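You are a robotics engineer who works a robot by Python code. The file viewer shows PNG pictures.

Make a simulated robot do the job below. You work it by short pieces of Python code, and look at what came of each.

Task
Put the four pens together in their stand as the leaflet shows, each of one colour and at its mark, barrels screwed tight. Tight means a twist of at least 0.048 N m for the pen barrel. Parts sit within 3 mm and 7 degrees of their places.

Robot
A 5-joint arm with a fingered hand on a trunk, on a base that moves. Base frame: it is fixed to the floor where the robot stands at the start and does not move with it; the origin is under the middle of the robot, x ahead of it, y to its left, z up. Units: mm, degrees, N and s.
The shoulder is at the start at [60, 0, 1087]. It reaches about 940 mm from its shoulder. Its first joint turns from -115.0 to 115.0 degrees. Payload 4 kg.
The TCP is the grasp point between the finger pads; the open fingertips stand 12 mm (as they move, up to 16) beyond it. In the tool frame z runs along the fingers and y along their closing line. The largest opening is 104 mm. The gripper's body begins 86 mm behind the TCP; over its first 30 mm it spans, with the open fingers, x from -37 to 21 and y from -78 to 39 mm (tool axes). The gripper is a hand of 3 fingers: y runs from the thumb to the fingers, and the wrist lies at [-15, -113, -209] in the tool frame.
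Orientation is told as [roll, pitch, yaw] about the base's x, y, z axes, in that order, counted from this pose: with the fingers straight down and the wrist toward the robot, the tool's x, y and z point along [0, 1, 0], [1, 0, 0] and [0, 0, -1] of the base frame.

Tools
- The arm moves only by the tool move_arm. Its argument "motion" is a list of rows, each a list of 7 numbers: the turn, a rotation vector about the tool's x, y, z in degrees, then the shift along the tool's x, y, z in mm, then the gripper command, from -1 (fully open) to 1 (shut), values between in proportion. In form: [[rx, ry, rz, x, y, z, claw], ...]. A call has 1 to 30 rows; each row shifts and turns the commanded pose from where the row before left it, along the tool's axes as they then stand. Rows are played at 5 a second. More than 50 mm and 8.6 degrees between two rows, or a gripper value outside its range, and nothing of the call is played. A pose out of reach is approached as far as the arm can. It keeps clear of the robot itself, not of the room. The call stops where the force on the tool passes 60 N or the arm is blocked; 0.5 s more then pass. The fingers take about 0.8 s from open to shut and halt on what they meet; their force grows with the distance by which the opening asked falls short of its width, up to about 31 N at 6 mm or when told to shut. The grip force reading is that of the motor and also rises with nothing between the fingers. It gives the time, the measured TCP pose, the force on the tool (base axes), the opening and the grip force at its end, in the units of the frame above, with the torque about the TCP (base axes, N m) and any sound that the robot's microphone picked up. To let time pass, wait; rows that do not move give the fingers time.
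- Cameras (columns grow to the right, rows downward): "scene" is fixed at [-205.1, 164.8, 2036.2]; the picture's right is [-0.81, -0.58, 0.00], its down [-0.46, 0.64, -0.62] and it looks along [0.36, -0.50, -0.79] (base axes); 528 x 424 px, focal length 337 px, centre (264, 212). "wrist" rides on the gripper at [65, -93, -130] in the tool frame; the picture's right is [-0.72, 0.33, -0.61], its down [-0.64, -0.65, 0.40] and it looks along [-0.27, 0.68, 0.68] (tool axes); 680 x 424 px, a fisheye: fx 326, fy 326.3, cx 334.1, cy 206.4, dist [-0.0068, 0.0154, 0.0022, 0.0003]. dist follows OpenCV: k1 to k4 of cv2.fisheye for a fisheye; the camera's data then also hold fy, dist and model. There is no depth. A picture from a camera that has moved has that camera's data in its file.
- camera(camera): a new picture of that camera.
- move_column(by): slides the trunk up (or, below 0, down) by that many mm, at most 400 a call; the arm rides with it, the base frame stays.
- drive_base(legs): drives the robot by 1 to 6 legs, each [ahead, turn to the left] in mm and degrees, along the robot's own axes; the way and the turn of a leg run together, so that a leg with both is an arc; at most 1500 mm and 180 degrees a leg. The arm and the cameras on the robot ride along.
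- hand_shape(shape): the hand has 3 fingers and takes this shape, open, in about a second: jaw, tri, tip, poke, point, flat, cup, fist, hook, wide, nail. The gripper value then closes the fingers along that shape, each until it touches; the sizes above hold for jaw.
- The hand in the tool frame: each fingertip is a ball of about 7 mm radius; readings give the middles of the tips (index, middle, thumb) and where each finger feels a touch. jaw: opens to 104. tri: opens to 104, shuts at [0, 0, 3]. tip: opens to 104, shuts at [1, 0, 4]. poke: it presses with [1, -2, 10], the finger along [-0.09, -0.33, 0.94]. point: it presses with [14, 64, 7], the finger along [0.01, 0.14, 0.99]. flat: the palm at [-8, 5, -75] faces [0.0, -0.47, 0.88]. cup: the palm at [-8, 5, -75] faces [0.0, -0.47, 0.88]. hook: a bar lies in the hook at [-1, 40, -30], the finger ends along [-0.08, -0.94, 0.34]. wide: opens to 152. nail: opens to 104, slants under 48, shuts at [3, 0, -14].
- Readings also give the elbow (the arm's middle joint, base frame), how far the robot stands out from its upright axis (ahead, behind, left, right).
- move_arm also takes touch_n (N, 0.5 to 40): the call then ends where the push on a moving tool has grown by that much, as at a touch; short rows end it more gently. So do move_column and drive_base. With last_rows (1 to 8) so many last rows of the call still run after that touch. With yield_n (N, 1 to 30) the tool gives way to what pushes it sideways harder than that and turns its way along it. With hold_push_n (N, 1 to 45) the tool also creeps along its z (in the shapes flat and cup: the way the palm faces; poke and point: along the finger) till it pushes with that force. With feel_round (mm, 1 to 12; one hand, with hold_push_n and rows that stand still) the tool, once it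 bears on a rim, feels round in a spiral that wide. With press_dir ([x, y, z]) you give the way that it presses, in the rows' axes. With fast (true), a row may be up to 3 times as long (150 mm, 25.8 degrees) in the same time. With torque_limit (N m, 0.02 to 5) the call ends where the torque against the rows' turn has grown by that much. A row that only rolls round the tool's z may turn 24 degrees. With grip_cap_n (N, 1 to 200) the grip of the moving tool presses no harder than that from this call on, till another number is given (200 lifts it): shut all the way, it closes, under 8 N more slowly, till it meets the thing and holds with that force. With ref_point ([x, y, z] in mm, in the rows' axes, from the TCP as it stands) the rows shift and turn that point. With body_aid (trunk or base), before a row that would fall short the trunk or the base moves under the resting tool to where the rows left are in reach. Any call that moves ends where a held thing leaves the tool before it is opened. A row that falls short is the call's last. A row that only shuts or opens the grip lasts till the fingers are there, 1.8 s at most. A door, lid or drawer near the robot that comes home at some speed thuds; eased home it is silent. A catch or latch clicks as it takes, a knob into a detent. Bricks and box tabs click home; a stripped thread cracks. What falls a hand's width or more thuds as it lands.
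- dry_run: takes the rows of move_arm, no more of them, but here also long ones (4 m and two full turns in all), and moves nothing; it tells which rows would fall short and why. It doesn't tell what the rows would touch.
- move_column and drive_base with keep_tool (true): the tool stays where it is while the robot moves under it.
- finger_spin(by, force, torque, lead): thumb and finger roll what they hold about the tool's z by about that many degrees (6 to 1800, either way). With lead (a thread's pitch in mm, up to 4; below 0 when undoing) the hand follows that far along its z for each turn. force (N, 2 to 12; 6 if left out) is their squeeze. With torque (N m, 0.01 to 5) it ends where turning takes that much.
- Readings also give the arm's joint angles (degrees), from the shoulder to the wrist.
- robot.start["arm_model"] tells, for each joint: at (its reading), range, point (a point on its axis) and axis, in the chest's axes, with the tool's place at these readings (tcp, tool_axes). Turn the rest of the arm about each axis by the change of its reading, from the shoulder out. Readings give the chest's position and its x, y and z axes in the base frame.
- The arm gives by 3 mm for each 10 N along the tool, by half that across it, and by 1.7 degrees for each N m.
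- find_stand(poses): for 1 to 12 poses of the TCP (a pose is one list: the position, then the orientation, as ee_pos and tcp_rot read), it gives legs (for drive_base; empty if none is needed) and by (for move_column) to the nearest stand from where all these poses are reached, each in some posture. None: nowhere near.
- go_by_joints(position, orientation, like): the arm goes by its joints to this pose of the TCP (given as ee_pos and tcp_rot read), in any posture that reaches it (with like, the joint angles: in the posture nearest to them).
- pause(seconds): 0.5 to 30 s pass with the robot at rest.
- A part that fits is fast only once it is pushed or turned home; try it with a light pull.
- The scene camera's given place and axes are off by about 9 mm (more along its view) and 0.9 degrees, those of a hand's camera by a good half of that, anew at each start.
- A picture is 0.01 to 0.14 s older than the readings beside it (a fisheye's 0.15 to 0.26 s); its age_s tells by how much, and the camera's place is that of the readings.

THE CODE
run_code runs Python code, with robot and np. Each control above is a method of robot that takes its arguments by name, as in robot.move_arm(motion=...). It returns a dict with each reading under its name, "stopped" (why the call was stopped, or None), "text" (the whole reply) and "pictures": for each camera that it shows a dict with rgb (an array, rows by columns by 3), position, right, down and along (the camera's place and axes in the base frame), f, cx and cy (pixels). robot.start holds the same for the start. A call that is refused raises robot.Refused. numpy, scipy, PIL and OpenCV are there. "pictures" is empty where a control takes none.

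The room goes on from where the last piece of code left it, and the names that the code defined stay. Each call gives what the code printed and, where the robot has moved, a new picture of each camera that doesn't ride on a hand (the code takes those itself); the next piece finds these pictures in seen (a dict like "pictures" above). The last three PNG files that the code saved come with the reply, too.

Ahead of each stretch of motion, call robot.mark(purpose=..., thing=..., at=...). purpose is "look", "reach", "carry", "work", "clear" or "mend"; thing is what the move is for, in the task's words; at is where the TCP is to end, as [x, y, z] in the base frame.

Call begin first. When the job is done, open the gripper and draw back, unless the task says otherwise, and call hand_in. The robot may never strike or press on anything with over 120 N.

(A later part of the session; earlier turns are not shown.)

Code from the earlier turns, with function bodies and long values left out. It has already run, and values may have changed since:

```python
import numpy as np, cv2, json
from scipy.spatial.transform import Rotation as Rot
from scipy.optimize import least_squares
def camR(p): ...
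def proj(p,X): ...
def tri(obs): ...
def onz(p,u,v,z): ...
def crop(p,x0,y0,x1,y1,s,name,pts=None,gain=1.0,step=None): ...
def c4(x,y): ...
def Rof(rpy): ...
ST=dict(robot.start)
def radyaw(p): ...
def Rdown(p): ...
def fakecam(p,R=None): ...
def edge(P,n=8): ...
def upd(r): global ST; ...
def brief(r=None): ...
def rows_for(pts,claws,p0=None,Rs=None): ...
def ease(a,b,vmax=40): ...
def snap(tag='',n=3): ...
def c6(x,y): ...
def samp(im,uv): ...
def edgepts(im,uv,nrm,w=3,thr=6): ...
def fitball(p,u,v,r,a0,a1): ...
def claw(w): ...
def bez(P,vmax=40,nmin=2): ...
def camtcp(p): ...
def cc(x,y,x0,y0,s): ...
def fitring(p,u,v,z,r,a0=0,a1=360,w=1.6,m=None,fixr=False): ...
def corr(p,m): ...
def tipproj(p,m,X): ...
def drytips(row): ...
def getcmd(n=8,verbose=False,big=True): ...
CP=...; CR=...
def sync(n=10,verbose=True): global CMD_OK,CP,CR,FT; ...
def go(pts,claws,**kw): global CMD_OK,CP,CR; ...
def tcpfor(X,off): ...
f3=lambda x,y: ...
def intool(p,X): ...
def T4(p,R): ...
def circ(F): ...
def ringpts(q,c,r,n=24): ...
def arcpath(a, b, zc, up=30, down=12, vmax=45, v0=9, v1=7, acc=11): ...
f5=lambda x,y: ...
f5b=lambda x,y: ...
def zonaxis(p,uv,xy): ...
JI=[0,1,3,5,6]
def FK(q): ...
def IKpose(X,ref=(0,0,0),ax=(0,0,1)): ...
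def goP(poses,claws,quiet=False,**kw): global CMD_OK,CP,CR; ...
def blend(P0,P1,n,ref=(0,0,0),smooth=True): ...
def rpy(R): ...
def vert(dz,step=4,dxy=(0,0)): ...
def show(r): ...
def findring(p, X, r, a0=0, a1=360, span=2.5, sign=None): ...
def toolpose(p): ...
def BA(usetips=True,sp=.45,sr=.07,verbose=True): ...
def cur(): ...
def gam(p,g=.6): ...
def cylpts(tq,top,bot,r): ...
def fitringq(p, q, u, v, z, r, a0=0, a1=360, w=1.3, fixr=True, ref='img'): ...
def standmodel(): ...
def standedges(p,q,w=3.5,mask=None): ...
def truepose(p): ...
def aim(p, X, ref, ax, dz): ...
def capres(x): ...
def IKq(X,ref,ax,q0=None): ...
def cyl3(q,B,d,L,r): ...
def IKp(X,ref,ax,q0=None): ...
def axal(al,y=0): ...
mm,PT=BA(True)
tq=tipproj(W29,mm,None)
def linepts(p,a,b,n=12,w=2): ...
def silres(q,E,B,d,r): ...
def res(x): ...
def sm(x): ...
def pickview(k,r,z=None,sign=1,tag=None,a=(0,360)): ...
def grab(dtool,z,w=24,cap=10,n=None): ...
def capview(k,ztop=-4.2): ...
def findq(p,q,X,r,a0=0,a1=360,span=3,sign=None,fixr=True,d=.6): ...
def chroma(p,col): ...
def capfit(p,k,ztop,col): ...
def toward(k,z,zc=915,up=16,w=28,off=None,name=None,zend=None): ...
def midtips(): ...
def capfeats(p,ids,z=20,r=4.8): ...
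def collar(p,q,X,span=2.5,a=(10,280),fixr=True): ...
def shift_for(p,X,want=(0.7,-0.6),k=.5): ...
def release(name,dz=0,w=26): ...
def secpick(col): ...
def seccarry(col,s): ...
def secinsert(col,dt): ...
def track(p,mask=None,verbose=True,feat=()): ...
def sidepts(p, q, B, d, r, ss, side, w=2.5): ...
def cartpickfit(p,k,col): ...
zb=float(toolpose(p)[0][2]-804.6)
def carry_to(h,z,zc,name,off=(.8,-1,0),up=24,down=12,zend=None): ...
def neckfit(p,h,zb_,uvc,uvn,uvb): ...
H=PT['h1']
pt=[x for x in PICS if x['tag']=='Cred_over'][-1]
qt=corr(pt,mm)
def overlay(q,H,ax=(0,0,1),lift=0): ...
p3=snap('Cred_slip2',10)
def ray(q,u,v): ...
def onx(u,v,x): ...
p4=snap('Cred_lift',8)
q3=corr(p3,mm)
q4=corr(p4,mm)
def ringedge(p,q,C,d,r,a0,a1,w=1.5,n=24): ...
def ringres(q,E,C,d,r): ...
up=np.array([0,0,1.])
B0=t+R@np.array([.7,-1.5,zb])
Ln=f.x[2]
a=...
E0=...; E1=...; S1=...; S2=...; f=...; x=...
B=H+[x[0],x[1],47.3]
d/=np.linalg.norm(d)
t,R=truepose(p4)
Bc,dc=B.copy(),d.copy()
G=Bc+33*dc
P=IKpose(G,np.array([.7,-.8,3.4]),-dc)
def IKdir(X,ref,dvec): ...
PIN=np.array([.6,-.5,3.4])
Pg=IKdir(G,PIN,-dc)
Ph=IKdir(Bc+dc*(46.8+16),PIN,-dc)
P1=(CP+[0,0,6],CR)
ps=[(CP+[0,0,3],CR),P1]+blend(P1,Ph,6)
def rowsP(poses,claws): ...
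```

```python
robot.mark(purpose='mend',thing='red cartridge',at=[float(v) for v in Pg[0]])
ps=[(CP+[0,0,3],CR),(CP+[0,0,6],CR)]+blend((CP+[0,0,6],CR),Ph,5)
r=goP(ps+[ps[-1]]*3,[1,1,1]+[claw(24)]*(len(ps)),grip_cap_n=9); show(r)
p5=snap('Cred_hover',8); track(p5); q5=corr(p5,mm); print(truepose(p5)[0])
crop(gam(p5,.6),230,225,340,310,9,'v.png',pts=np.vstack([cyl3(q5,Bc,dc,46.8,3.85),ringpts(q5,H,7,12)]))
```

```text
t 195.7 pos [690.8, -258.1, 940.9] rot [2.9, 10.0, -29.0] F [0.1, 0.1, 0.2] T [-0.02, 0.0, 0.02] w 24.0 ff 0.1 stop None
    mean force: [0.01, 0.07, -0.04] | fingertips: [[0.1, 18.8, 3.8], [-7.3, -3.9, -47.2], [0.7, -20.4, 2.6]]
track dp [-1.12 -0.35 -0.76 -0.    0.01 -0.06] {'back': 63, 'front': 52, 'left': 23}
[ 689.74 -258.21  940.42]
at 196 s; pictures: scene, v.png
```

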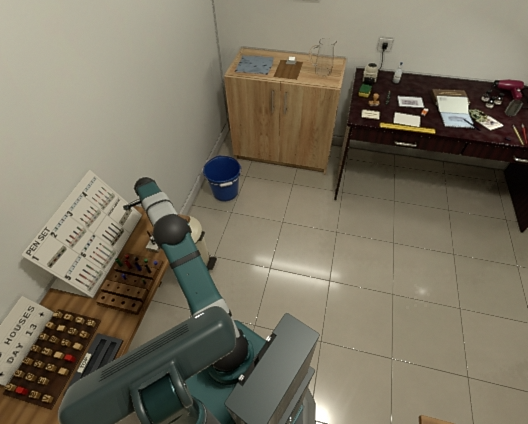

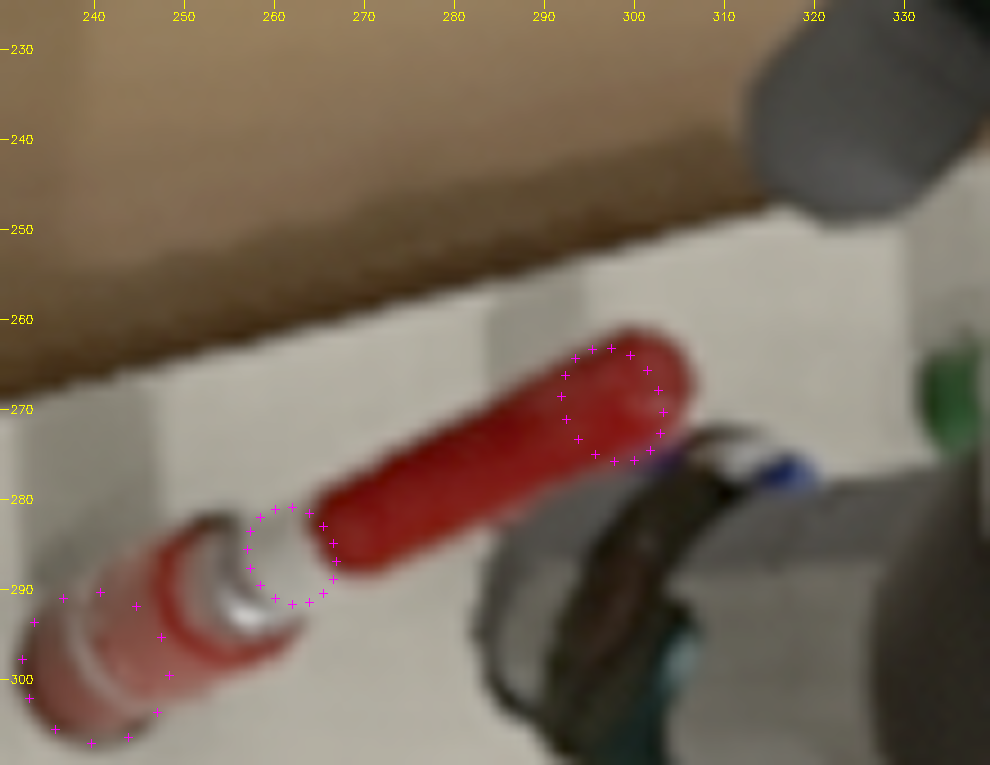

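```python
x=np.array([7,-3.2,47.8,.16,-.14])
def unp(x): d=np.r_[x[3:5],1]; return H+x[:3],d/np.linalg.norm(d)
for it in range(3):
    B,d=unp(x); D=[]
    for pp,qq,s1,s2 in [(p4,q4,30,24),(p5,q5,44,32)]:
        pc=chroma(pp,'red')
        S=np.vstack([sidepts(pc,qq,B,d,3.85,np.arange(13,s1,1.5),1),sidepts(pc,qq,B,d,3.85,np.arange(13,s2,1.5),-1)])
        D.append((qq,S,ringedge(pp,qq,B,d,3.8,120,220),ringedge(pp,qq,B+Ln*d,d,3.85,100,230,w=2)))
    Et=ringedge(p5,q5,B+46.8*d,d,3.7,255,385,w=3)
    def rs(x):
        B,d=unp(x); o=[]
        for qq,S,E0,E1 in D: o+=[silres(qq,S,B,d,4.05),ringres(qq,E0,B,d,3.8),ringres(qq,E1,B+Ln*d,d,3.85)]
        return np.concatenate(o+[ringres(q5,Et,B+46.8*d,d,3.75),[(x[2]-47.3)/3]])
    f=least_squares(rs,x,loss='soft_l1',f_scale=.2); x=f.x
print(x,np.std(f.fun)); B,d=unp(x)
t,R=truepose(p5); print('tilt in tool',R.T@d,'end',R.T@(B-t),'top',R.T@(B+46.8*d-t),'grip',R.T@(B+33*d-t))
a=fitringq(p5,q5,257.5,289,H[2]+41.5,5.0,60,230); print(a['c']-H); print(tri([(q3,*p3['uvc']),(q4,*p4['uvc']),(q5,*a['uv'])])[0]-H)
crop(gam(p5,.7),240,250,320,305,12,'v.png',pts=np.vstack([D[1][1],D[1][2],D[1][3],Et,cyl3(q5,B,d,46.8,3.85)]))
```

```text
[ 5.66 -1.97 47.65  0.2  -0.23] 0.3881908874284802
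tilt in tool [-0.05  0.1  -0.99] end [ 0.61 -1.1  65.23] top [-1.58  3.66 18.73] grip [-0.93  2.26 32.44]
Traceback (most recent call last):
  File "code126", line 17, in <module>
    a=fitringq(p5,q5,257.5,289,H[2]+41.5,5.0,60,230); print(a['c']-H); print(tri([(q3,*p3['uvc']),(q4,*p4['uvc']),(q5,*a['uv'])])[0]-H)
                                                            ~^^^^^
TypeError: 'NoneType' object is not subscriptable
at 196 s; pictures: none, as the robot has not moved
```

```python
crop(gam(p5,.7),240,250,320,305,12,'v.png',pts=np.vstack([D[1][1],D[1][2],D[1][3],Et,cyl3(q5,B,d,46.8,3.85),cyl3(q5,B,d,Ln,3.85)[16:]]))
crop(gam(p4,.7),250,235,325,295,13,'v2.png',pts=np.vstack([cyl3(q4,B,d,46.8,3.85),cyl3(q4,B,d,Ln,3.85)[16:]]))
for qq,S,E0,E1 in D: print(silres(qq,S,B,d,4.05).round(1),ringres(qq,E0,B,d,3.8).round(1),ringres(qq,E1,B+Ln*d,d,3.85).round(1))
print(ringres(q5,Et,B+46.8*d,d,3.75).round(1))
```

```text
[-0.5 -0.5 -0.6 -0.6 -0.1  0.1  0.3  0.2  0.3 -0.2 -1.5 -0.2 -0.2 -0.3 -0.1 -0.4 -0.3 -0.3 -0.3] [ 0.8 -0.9 -0.8 -0.8 -0.7 -0.7 -0.9 -1.  -1.  -1.  -0.9 -0.8 -0.7] [ 0.2  0.2  0.3  0.5  0.7  1.   0.2  0.  -0.1  0.   0.1  0.3  0.4  0.3  0.2  0.3  0.4  0.4  0.5  0.4  0.3]
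[-0.5 -0.5 -0.4 -0.1 -0.3 -0.2  0.  -0.4 -0.4 -0.4 -0.4 -0.4 -0.2 -0.1 -0.3 -0.3 -0.2 -0.2 -0.2 -0.2 -0.4 -0.1 -0.  -0.2 -0.1 -0.2 -0.2 -0.3 -0.1 -0.1 -0.
 -0.2 -0.3 -0.5] [ 0.2  0.1 -0.1 -0.1 -0.3 -0.4 -0.4 -0.3 -0.3 -0.2 -0.3 -0.3 -0.4 -0.4] [0.  0.1 0.1 0.1 0.1 0.  0.  0.2 0.3 0.4 0.4 0.4 0.2 0.1 0.1 0.3 0.4 0.5 0.5 0.4 0.4 0.4 0.3 0.2]
[-0.3 -0.2  0.   0.2  0.3  0.3  0.1  0.   0.2  0.2  0.1  0.   0.   0.   0.1  0.1  0.   0.   0.1  0.2  0.2  0.1  0.1  0.2]
at 196 s; pictures: v.png, v2.png
```

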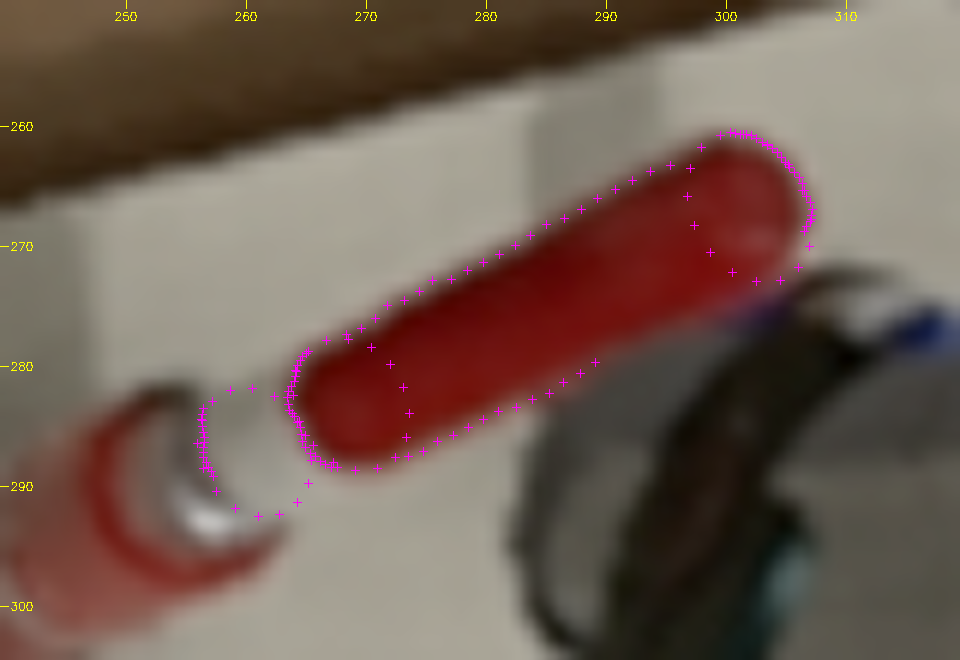

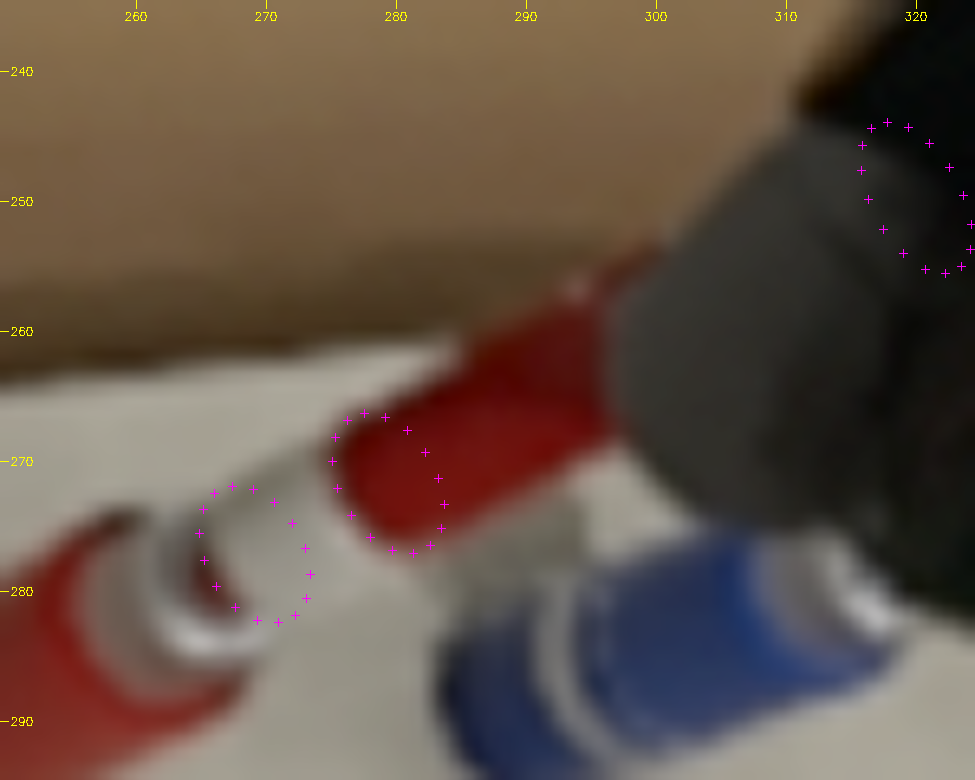

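```python
t,R=truepose(p5); e=CP-t; print('cmd-true',e)
Bc,dc=B.copy(),d.copy(); G=Bc+33*dc
PIN=np.array([.8,-.8,3.4])
Ph2=IKdir(Bc+dc*(46.8+8)+.5*e,PIN,-dc); Pg=IKdir(G+.5*e,PIN,-dc); print(Pg[0],rpy(Pg[1]))
ps=blend((CP,CR),Ph2,3)+blend(Ph2,Pg,5)
print(robot.dry_run(motion=rowsP(ps,claw(22)))['text'])
r=goP(ps+[Pg]*3,[claw(22)]*(len(ps)+2)+[1],grip_cap_n=7); show(r)
r=goP([Pg]*2,1,quiet=True); show(r)
p6=snap('Cred_regrip',8); track(p6); q6=corr(p6,mm); print(truepose(p6)[0])
t,R=truepose(p6); print('end',R.T@(Bc-t),'grip',R.T@(G-t))
crop(gam(p6,.6),240,225,350,310,9,'v.png',pts=np.vstack([cyl3(q6,Bc,dc,46.8,3.85),ringpts(q6,H,7,12)]))
```

```text
cmd-true [ 0.57 -0.81  0.67]
[ 688.19 -258.13  911.39] [  4.27  16.34 -33.76]
every row is in reach
fingertips at the last pose, as now bent (base frame): [[702.0, -267.0, 902.0], [689.0, -273.0, 957.0], [672.0, -247.0, 914.0]]
t 199.2 pos [688.9, -259.5, 911.5] rot [4.2, 16.1, -33.9] F [0.2, 0.2, -0.1] T [0.0, 0.0, -0.04] w 4.3 ff 6.8 stop None
    mean force: [0.08, -0.12, -0.18] | fingertips: [[0.7, 6.0, 4.3], [-8.1, -2.7, -52.2], [0.3, -12.1, 2.4]] | touch: [[1.1, 1.9, 4.2], -, [0.2, -7.5, 3.7]]
    mean force: [-0.37, -0.16, -0.13] | fingertips: [[0.7, 6.0, 4.3], [-7.8, -3.1, -56.6], [0.3, -12.1, 2.4]] | touch: [[1.0, 1.8, 4.2], -, [1.2, -7.7, 3.6]]
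track dp [-0.01  0.41 -0.38  0.   -0.    0.02] {'back': 57, 'front': 41, 'left': 23}
[ 687.97 -258.8   910.55]
end [ 1.66 -1.69 36.17] grip [ 1.67 -1.58  3.17]
at 200 s; pictures: scene, v.png
```

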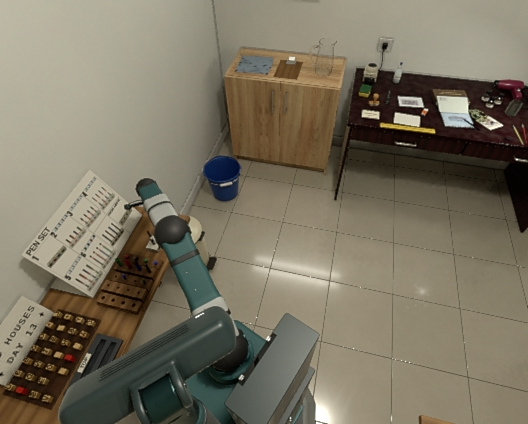

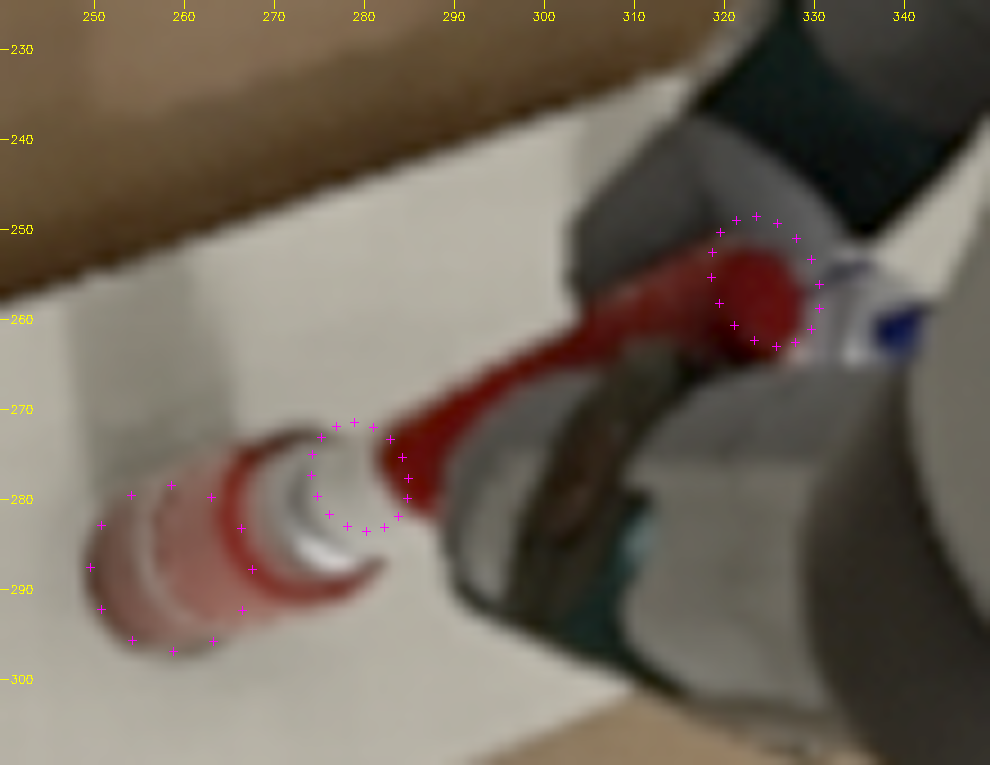

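```python
def heldfit(p,zb_,col,pin,L=46.8,x0=None,show_=True):
    # held cartridge in the tool frame: pinch point 'pin', end at tool z zb_
    x=np.array([pin[0],pin[1],pin[0],pin[1]]) if x0 is None else x0
    def unp(x):
        B=np.r_[x[:2],zb_]; d=np.r_[x[2:],pin[2]]-B; return B,d/np.linalg.norm(d)
    pc=p if col=='black' else chroma(p,col)
    for it in range(3):
        B,d=unp(x); S=sidepts(pc,tq,B,d,3.85,np.arange(12,27,1.),1); E1=ringedge(p,tq,B+Ln*d,d,3.85,110,230,w=2)
        def rs(x):
            B,d=unp(x); return np.r_[silres(tq,S,B,d,3.85)/.25,ringres(tq,E1,B+Ln*d,d,3.85)/.25,(x[2:]-pin[:2])/.15]
        f=least_squares(rs,x,loss='soft_l1'); x=f.x
    B,d=unp(x); print('end',B,'axis',d,'rms',np.std(f.fun).round(2))
    if show_: crop(gam(p,.7),255,240,335,300,12,'v.png',pts=np.vstack([S,E1,cyl3(tq,B,d,L,3.85)]))
    return B,d
Bt,dt=heldfit(p6,36.2,'red',np.array([1.0,-3.0,3.9]))
t,R=truepose(p6); print('end in base',t+R@Bt-H,'cmd-true',CP-t)
a=fitringq(p6,q6,272.5,282,H[2]+34.5,5.1,60,230); print('collar base',a['c']-H)
```

```text
end [ 1.69 -4.16 36.2 ] axis [-0.01  0.04 -1.  ] rms 0.69
end in base [ 3.7  -0.62 48.31] cmd-true [0.22 0.67 0.83]
collar base [ 3.52 -2.16 34.5 ]
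at 200 s; pictures: v.png
```

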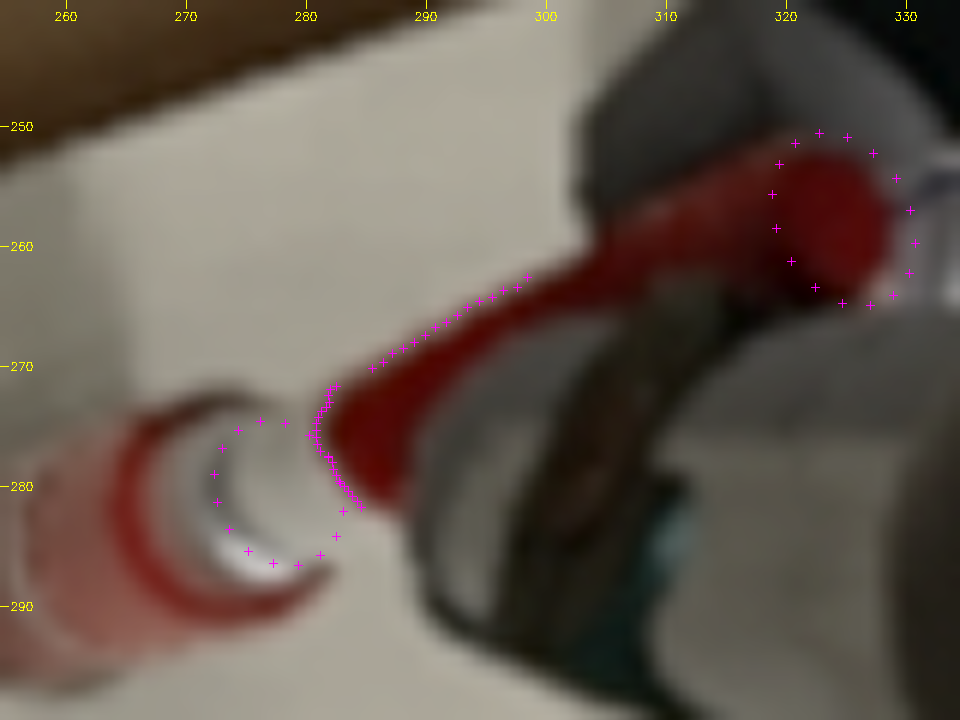

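```python
Bt,dt=heldfit(p6,37.6,'red',np.array([1.0,-3.0,3.9]),show_=False)
t,R=truepose(p6); Xe=t+R@Bt; print('end in base',Xe-H)
e=(CP+CR@Bt)-Xe; print(e)
Pu=IKpose(H+[0,0,Xe[2]-H[2]-.2]+.5*e*[1,1,2],Bt,-dt); print(Pu[0],rpy(Pu[1]))
ps=blend((CP,CR),Pu,10,ref=Bt)
r=goP(ps+[Pu]*3,1,touch_n=5); show(r)
p7=snap('Cred_up',8); track(p7); q7=corr(p7,mm); t,R=truepose(p7); print(t)
Bt2,dt2=heldfit(p7,37.6,'red',np.array([(ST['touch'][0][0]+ST['touch'][2][0])/2,(ST['touch'][0][1]+ST['touch'][2][1])/2,3.9]),show_=False)
print('end in base',t+R@Bt2-H,'axis',R@dt2)
crop(gam(p7,.7),240,240,335,310,11,'v.png',pts=np.vstack([overlay(q7,H),cyl3(tq,Bt2,dt2,46.8,3.85)]))
```

```text
end [ 0.96 -2.85 37.6 ] axis [ 0.01 -0.   -1.  ] rms 0.69
end in base [ 4.07 -1.61 46.55]
[0.1  0.72 0.88]
[ 677.33 -248.68  913.66] [  0.38   0.13 -23.82]
t 202.6 pos [677.5, -248.3, 913.8] rot [0.6, 0.5, -23.9] F [-0.6, 0.1, -0.3] T [0.04, 0.0, 0.03] w 4.7 ff 6.9 stop None
    mean force: [-0.02, 0.07, 0.32] | fingertips: [[0.7, 6.0, 4.3], [-8.1, -1.9, -59.8], [0.6, -11.6, 2.1]] | touch: [[0.7, 2.0, 3.8], -, [0.9, -5.9, 3.1]]
track dp [ 0.29  0.4  -1.04  0.    0.   -0.02] {'back': 54, 'front': 49, 'left': 23}
[ 677.43 -247.83  913.06]
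end [ 2.08 -5.7  37.6 ] axis [-0.03  0.11 -0.99] rms 0.56
end in base [-2.17  3.57 46.68] axis [ 0.09 -0.09  0.99]
at 203 s; pictures: scene, v.png
```

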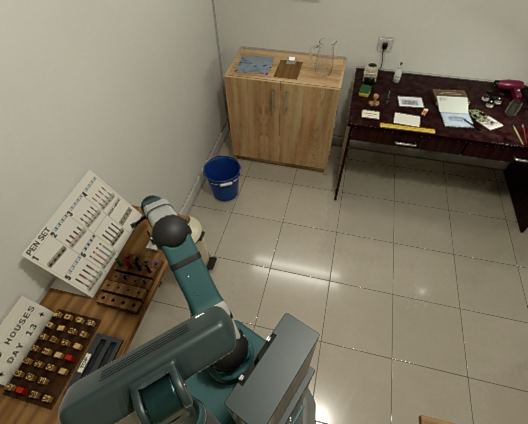

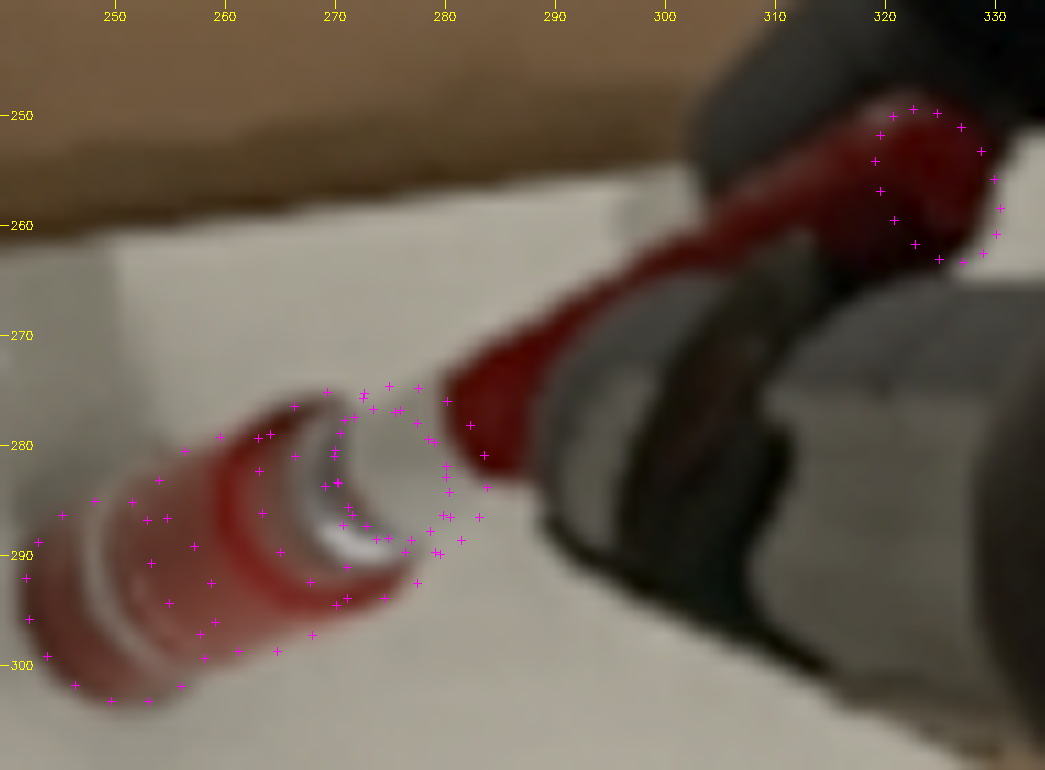

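```python
def heldfit2(p,col,x0,zb0,zsig=1.0,L=46.8,top=True):
    tc=p['st']['touch']; pin=(np.array(tc[0],float)+np.array(tc[2],float))/2
    ft=np.array(p['st']['fingertips'],float); pin[1]=.5*pin[1]+.5*((ft[0,1]+ft[2,1])/2+.3)
    x=np.r_[x0[:2],zb0,pin[:2]]
    def unp(x):
        B=x[:3].copy(); d=np.r_[x[3:],pin[2]]-B; return B,d/np.linalg.norm(d)
    pc=p if col=='black' else chroma(p,col)
    for it in range(3):
        B,d=unp(x); S=sidepts(pc,tq,B,d,3.85,np.arange(12,27,1.),1); E1=ringedge(p,tq,B+Ln*d,d,3.85,110,230,w=2)
        Et=ringedge(p,tq,B+L*d,d,3.7,290,400,w=2.5) if top else np.zeros((0,2))
        def rs(x):
            B,d=unp(x); return np.r_[silres(tq,S,B,d,3.85)/.4,ringres(tq,E1,B+Ln*d,d,3.85)/.4,ringres(tq,Et,B+L*d,d,3.75)/.6,(x[3:]-pin[:2])/.15,(x[2]-zb0)/zsig]
        f=least_squares(rs,x,loss='soft_l1'); x=f.x
    B,d=unp(x); print('pin',pin,'end',B,'axis',d,'rms',np.std(f.fun).round(2))
    crop(gam(p,.7),255,240,335,300,12,'v.png',pts=np.vstack([S,E1,Et,cyl3(tq,B,d,L,3.85)]))
    return B,d
Bt2,dt2=heldfit2(p7,'red',Bt2,37.3)
t,R=truepose(p7); print('end in base',t+R@Bt2-H,'axis',R@dt2)
a=fitringq(p7,q7,269,285,H[2]+34.8,5.1,60,230); b=fitringq(p7,q7,274,283.3,H[2]+42,5.0,60,200); print('collar base',a['c']-H,a['sd'],'top',b['c']-H,b['sd'])
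```

```text
pin [ 0.8  -2.23  3.45] end [ 2.25 -6.26 36.86] axis [-0.03  0.12 -0.99] rms 0.59
end in base [-2.6   3.94 47.43] axis [ 0.1  -0.09  0.99]
collar base [-1.03  2.14 34.8 ] 0.23 top [-1.08  2.85 42.  ] 0.11
at 203 s; pictures: v.png
```

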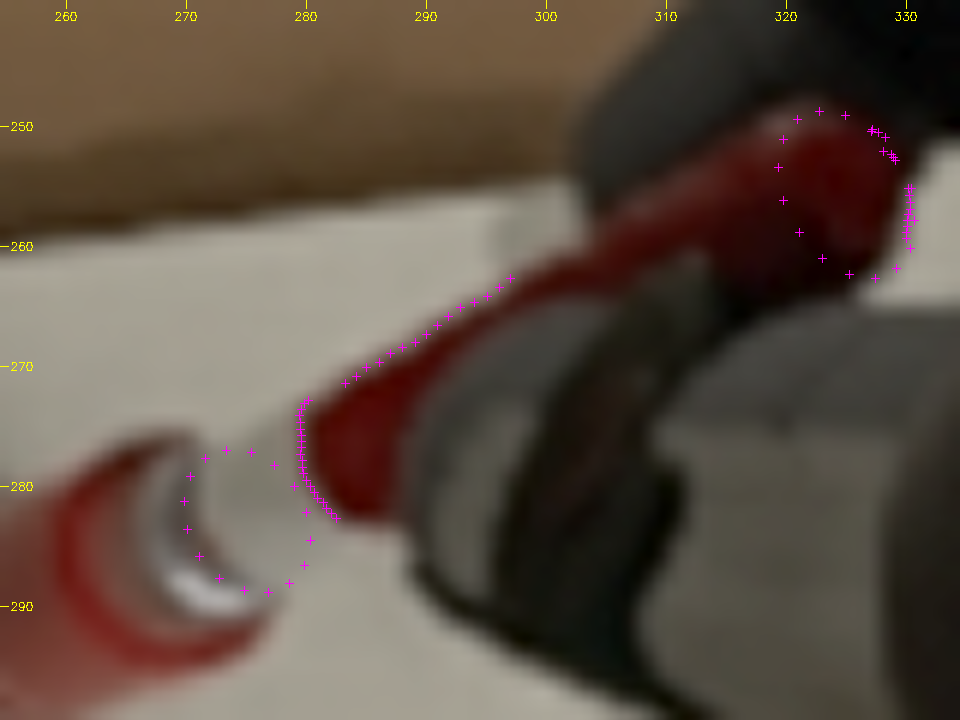

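```python
J=H+[-1.4,3.15,46.9]; Bt=R.T@(J-t); dt=np.array([.8,-2.2,3.45])-Bt; dt/=np.linalg.norm(dt); print(Bt,dt)
e=(CP+CR@Bt)-J; print(e)
Pu=IKpose(H+[0,0,47.1]+e*[.7,.7,1],Bt,-dt); print(Pu[0],rpy(Pu[1]))
ps=blend((CP,CR),Pu,5,ref=Bt)
r=goP(ps+[Pu]*3,1,touch_n=5); show(r)
p8=snap('Cred_up2',8); track(p8); q8=corr(p8,mm); t,R=truepose(p8); print(t, t+R@Bt-H, R@dt)
Bt3,dt3=heldfit2(p8,'red',Bt,37.3); print('end in base',t+R@Bt3-H,'axis',R@dt3)
a=findq(p8,q8,H+[0,0,34.8],5.1,60,230,span=3,sign=(0,-1,-1)); print(a['c']-H)
crop(gam(p8,.7),240,240,335,310,11,'v.png',pts=np.vstack([overlay(q8,H)]))
```

```text
[ 2.01 -4.83 37.37] [-0.04  0.08 -1.  ]
[ 0.06 -1.04  0.57]
[ 676.69 -248.79  914.2 ] [ -2.04  -4.43 -20.7 ]
t 204.4 pos [676.2, -247.4, 914.1] rot [-2.0, -4.4, -20.5] F [0.3, -0.5, -0.2] T [0.01, 0.01, -0.05] w 4.7 ff 6.4 stop None
    mean force: [0.17, 0.06, -0.26] | fingertips: [[0.7, 6.0, 4.3], [-8.1, -1.9, -59.8], [0.6, -11.6, 2.1]] | touch: [[1.3, 1.9, 3.8], -, [0.6, -5.6, 3.0]]
track dp [ 0.28 -0.49 -0.77 -0.    0.   -0.01] {'back': 47, 'front': 57, 'left': 23}
[ 676.85 -248.16  913.72] [ 0.21 -0.1  47.19] [-0. -0.  1.]
pin [ 0.95 -2.17  3.4 ] end [ 3.52 -6.75 36.57] axis [-0.06  0.14 -0.99] rms 0.87
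end in base [-1.09  2.04 47.79] axis [ 0.05 -0.05  1.  ]
[ 0.4  -0.01 34.8 ]
at 204 s; pictures: scene, v.png
```

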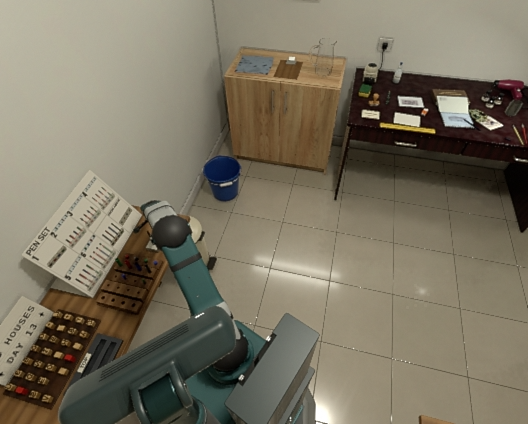

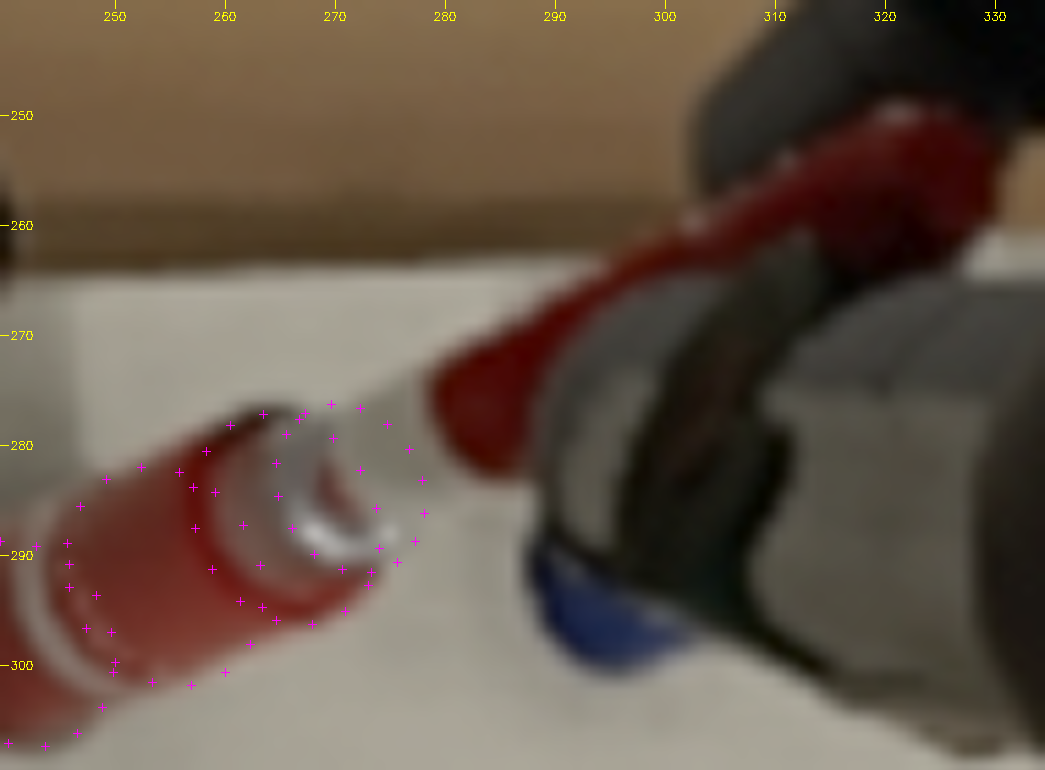

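```python
robot.mark(purpose='work',thing='red cartridge',at=[float(CP[0]),float(CP[1]),float(CP[2]-7)])
ps=vert(-8,1.6)
r=goP(ps+[ps[-1]]*2,1,touch_n=7,grip_cap_n=10); show(r)
p9=snap('Cred_press2',8); track(p9); q9=corr(p9,mm); t,R=truepose(p9); print(t, t+R@Bt-H)
crop(gam(p9,.7),240,240,335,310,11,'v.png',pts=np.vstack([overlay(q9,H)]))
```

```text
t 206.6 pos [676.6, -249.1, 911.9] rot [-2.2, -4.6, -20.6] F [0.0, -0.9, 2.5] T [-0.01, 0.0, 0.0] w 3.8 ff 9.7 stop stopped in row 7: the force on the tool changed by as much as was asked; the commanded pose now lies on the row's line, as far along as the tool got
    mean force: [0.16, -0.21, 6.73] | fingertips: [[0.7, 6.0, 4.3], [-8.1, -1.9, -59.8], [-0.3, -11.2, 2.9]] | touch: [[1.1, 2.4, 4.1], -, [1.7, -6.3, 2.8]] | stopped in row 7: the force on the tool changed by as much as was asked; the commanded pose now lies on the row's line, as far along as the tool got
track dp [ 1.17  0.26 -0.84  0.01 -0.01 -0.02] {'back': 47, 'front': 56, 'left': 23}
[ 677.54 -248.74  910.65] [ 0.99 -0.77 44.12]
at 207 s; pictures: scene, v.png
```

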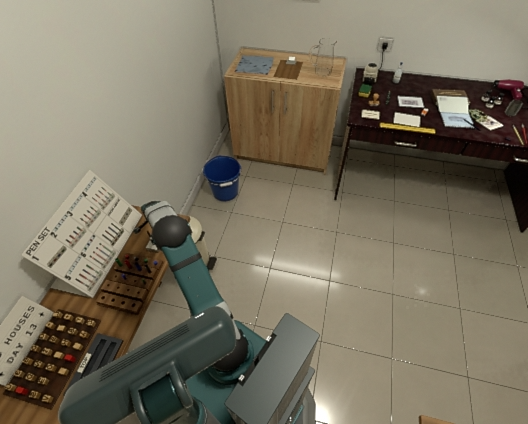

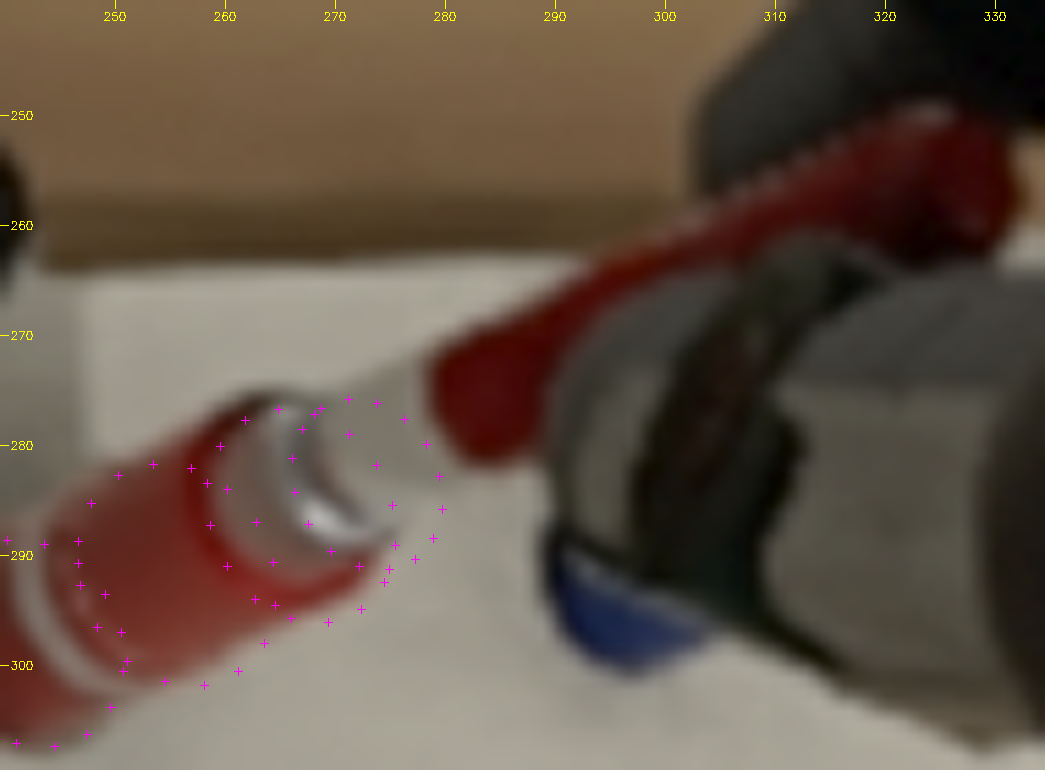

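```python
Bt4,dt4=heldfit2(p9,'red',Bt3,36.5); t,R=truepose(p9); print('end in base',t+R@Bt4-H,'axis',R@dt4, 'pinch',t+R@np.array([1.2,-2.1,3.5])-H)
a=findq(p9,q9,H+[0,0,34.8],5.1,60,230,span=3,sign=(0,-1,-1)); print('collar base',a['c']-H,a.get('sd'))
b=fitringq(p9,q9,271.5,281.7,H[2]+42,5.0,60,200); print('collar top',b['c']-H,b['sd'])
H0=PT['h0']
for pp,qq,nm in [(p4,q4,'v2.png'),(p9,q9,'v3.png')]:
    c=proj(qq,H0+[0,0,50]).astype(int)
    crop(gam(pp,.6),c[0]-40,c[1]-42,c[0]+50,c[1]+35,11,nm,pts=np.vstack([overlay(qq,H0),ringpts(qq,H0+[0,0,42+46.8],3.85,12)]))
```

```text
pin [ 1.4  -2.12  3.45] end [ 4.81 -7.11 35.49] axis [-0.1   0.15 -0.98] rms 0.58
end in base [-0.27  2.76 45.71] axis [ 0.05 -0.09  0.99] pinch [ 1.13 -0.36 78.11]
collar base [ 0.71  0.93 34.8 ] 0.12
collar top [ 1.1   1.85 42.  ] 0.12
at 207 s; pictures: v.png, v2.png, v3.png
```

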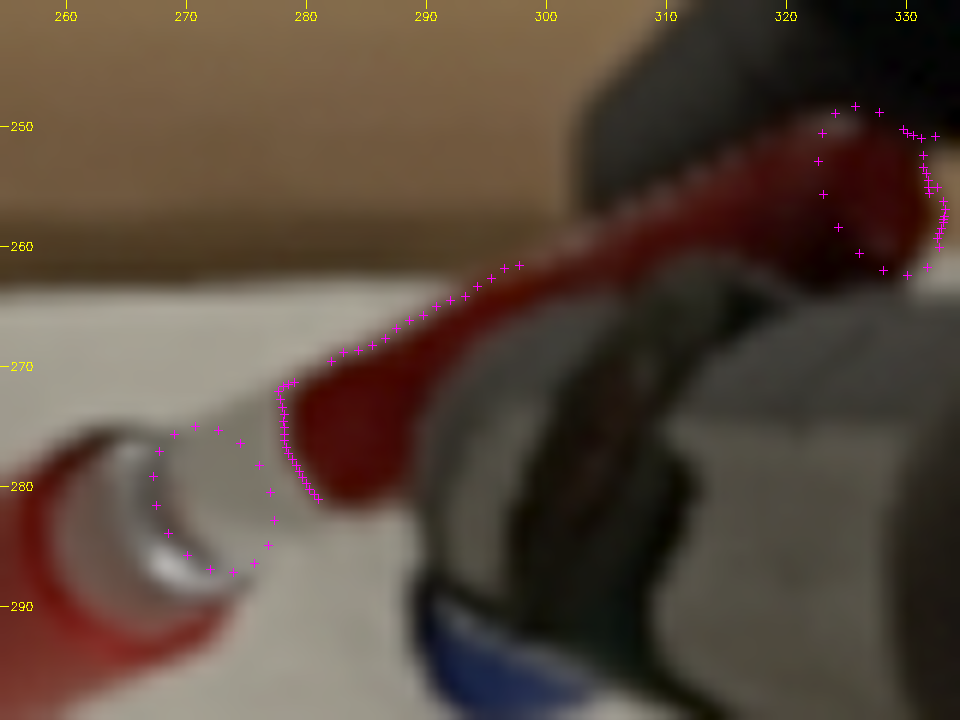

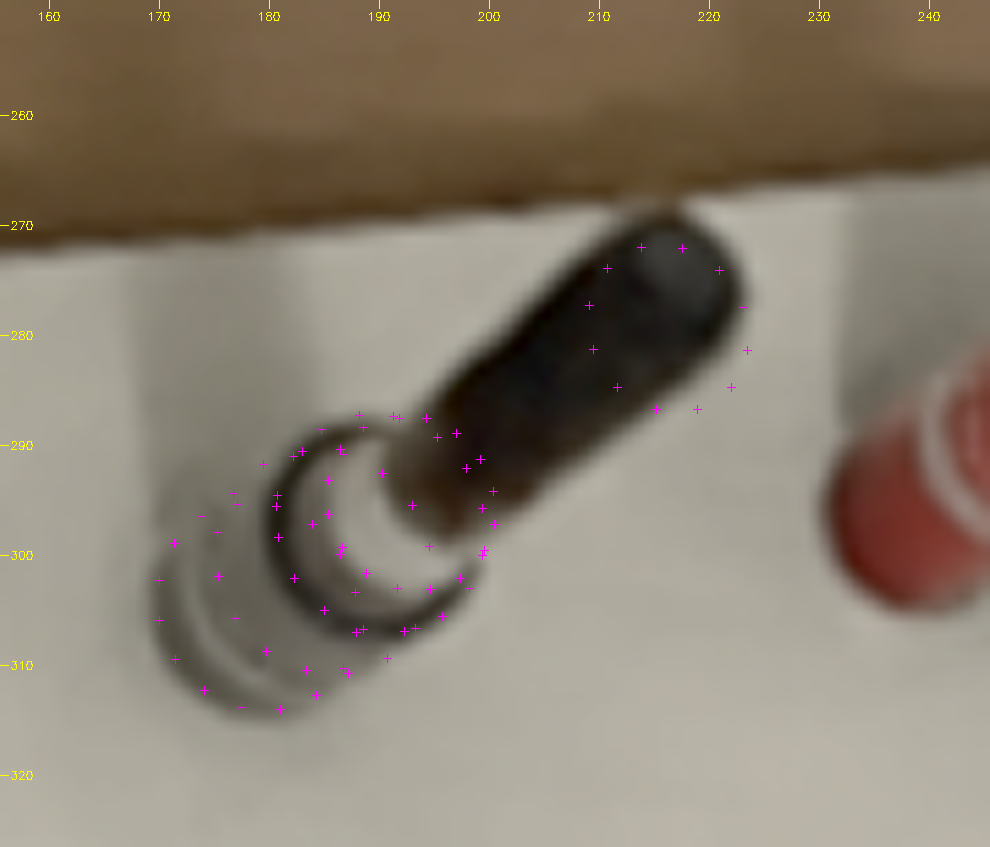

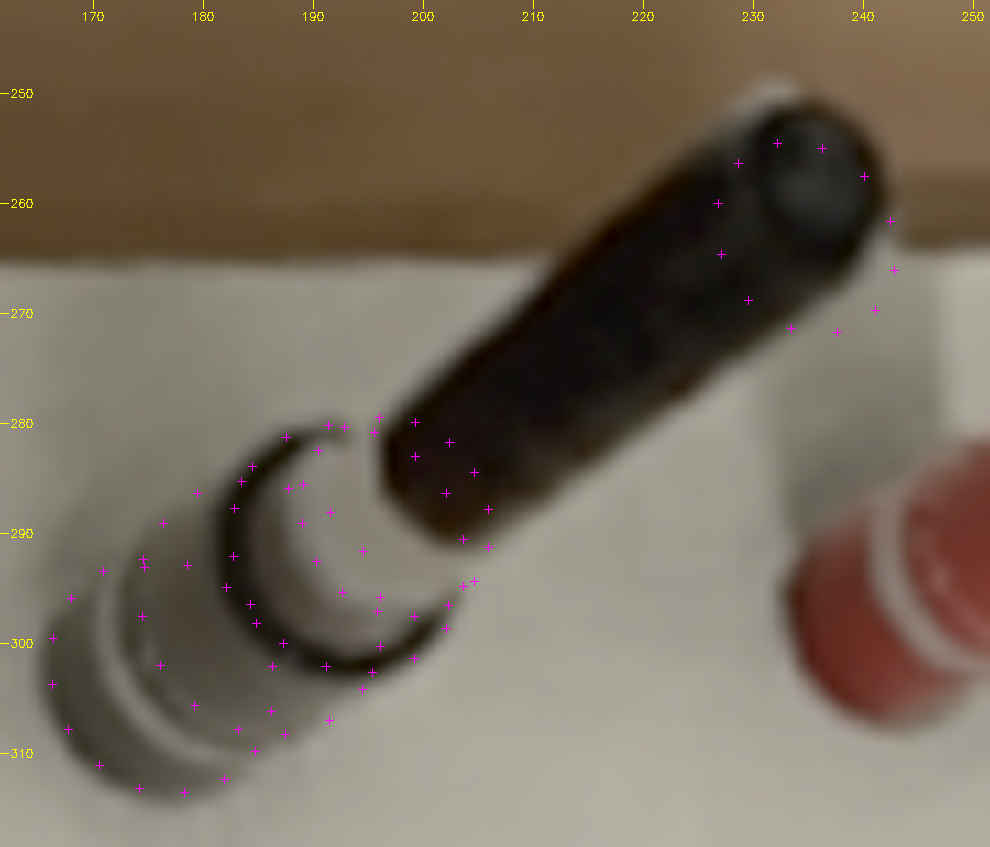

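```python
sync(); print(CP,rpy(CR))
J=H+[.8,1.8,45.2]; t,R=truepose(p9); Bt=R.T@(J-t); pin=np.array([1.3,-2.1,3.5]); dt=pin-Bt; dt/=np.linalg.norm(dt); print(Bt,dt,R@dt)
Jc=CP+CR@Bt
want=np.array([.008,.012,1.]); want/=np.linalg.norm(want)
def IKax(X,ref,axt,axw):
    def res(q):
        p,R=FK(q); return np.r_[p+R@ref-X,300*(R@axt-axw)]
    q=least_squares(res,[ST['joint angles'][j] for j in JI]).x; p,R=FK(q); return np.array(X)-R@ref,R
Pu=IKax(Jc+[-.5,-1.0,.8],Bt,dt,want); print(Pu[0],rpy(Pu[1]),'pinch moves',Pu[0]+Pu[1]@pin-CP-CR@pin)
ps=blend((CP,CR),Pu,4,ref=Bt)
r=goP(ps+[Pu]*2,1); show(r)
p10=snap('Cred_up3',8); track(p10); q10=corr(p10,mm); t,R=truepose(p10); print(t,'pinch',t+R@pin-H)
a=findq(p10,q10,H+[0,0,34.8],5.1,60,230,span=3,sign=(0,-1,-1)); print('collar base',a['c']-H,a.get('sd'))
crop(gam(p10,.7),240,240,335,310,11,'v.png',pts=np.vstack([overlay(q10,H)]))
```

```text
cmd [ 677.58 -249.38  909.74] [ -2.09  -4.49 -20.59] tips [  0.84   6.13   3.89  -7.96  -2.13 -59.04  -0.1  -11.03   2.02] rms 0.24
[ 677.58 -249.38  909.74] [ -2.09  -4.49 -20.59]
[ 4.31 -5.82 36.12] [-0.09  0.11 -0.99] [ 0.01 -0.06  1.  ]
[ 677.   -247.5   910.73] [ -6.06  -6.22 -15.71] pinch moves [-0.67  1.5   0.87]
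t 207.9 pos [677.3, -249.1, 910.2] rot [-6.0, -6.2, -15.7] F [1.0, -1.0, 2.9] T [0.01, 0.02, 0.0] w 3.8 ff 10.9 stop None
    mean force: [0.11, 0.14, 3.09] | fingertips: [[0.7, 6.0, 4.3], [-8.1, -1.9, -59.8], [-0.3, -11.2, 2.9]] | touch: [[1.2, 2.4, 4.4], -, [1.2, -6.2, 2.7]]
track dp [ 0.51  0.45  0.05  0.01 -0.   -0.02] {'back': 48, 'front': 60, 'left': 23}
[ 677.93 -247.54  910.6 ] pinch [ 1.46  0.56 77.93]
collar base [ 1.2   0.36 34.8 ] 0.11
at 208 s; pictures: scene, v.png
```

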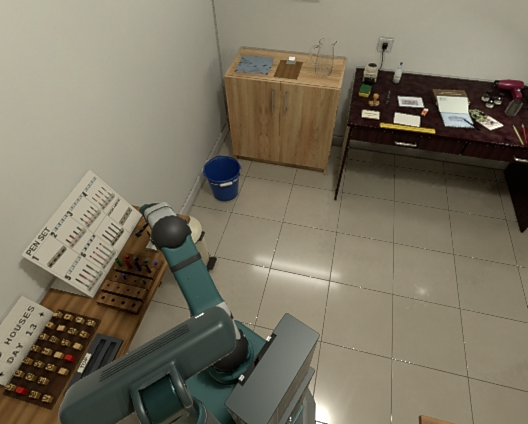

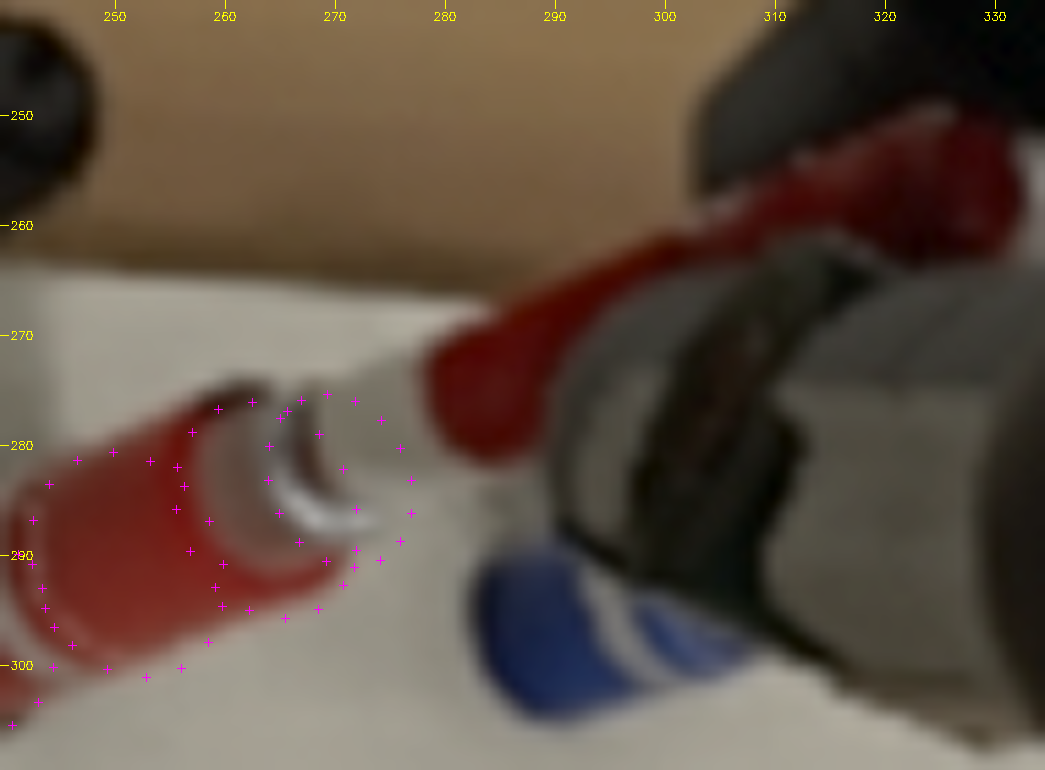

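```python
ps=vert(-7.2,1.2)
r=goP(ps+[ps[-1]]*2,1,touch_n=6.5); show(r)
p11=snap('Cred_press3',8); track(p11); q11=corr(p11,mm); t,R=truepose(p11); print(t, t+R@Bt-H)
crop(gam(p11,.7),240,240,335,310,11,'v.png',pts=np.vstack([overlay(q11,H)]))
```

```text
t 209.7 pos [678.2, -247.0, 907.9] rot [-6.0, -6.3, -15.7] F [-0.4, -0.1, 6.0] T [0.03, 0.04, 0.04] w 3.8 ff 10.6 stop None
    mean force: [0.13, 0.36, 6.1] | fingertips: [[0.7, 6.0, 4.3], [-8.1, -1.9, -59.8], [-0.3, -11.2, 2.9]] | touch: [[1.2, 1.8, 3.5], -, [0.1, -5.8, 3.0]] | heard: snap
track dp [ 0.39 -0.06 -0.59 -0.    0.    0.01] {'back': 48, 'front': 60, 'left': 23}
[ 677.81 -247.26  907.07] [ 1.16  0.47 41.43]
at 210 s; pictures: scene, v.png
```

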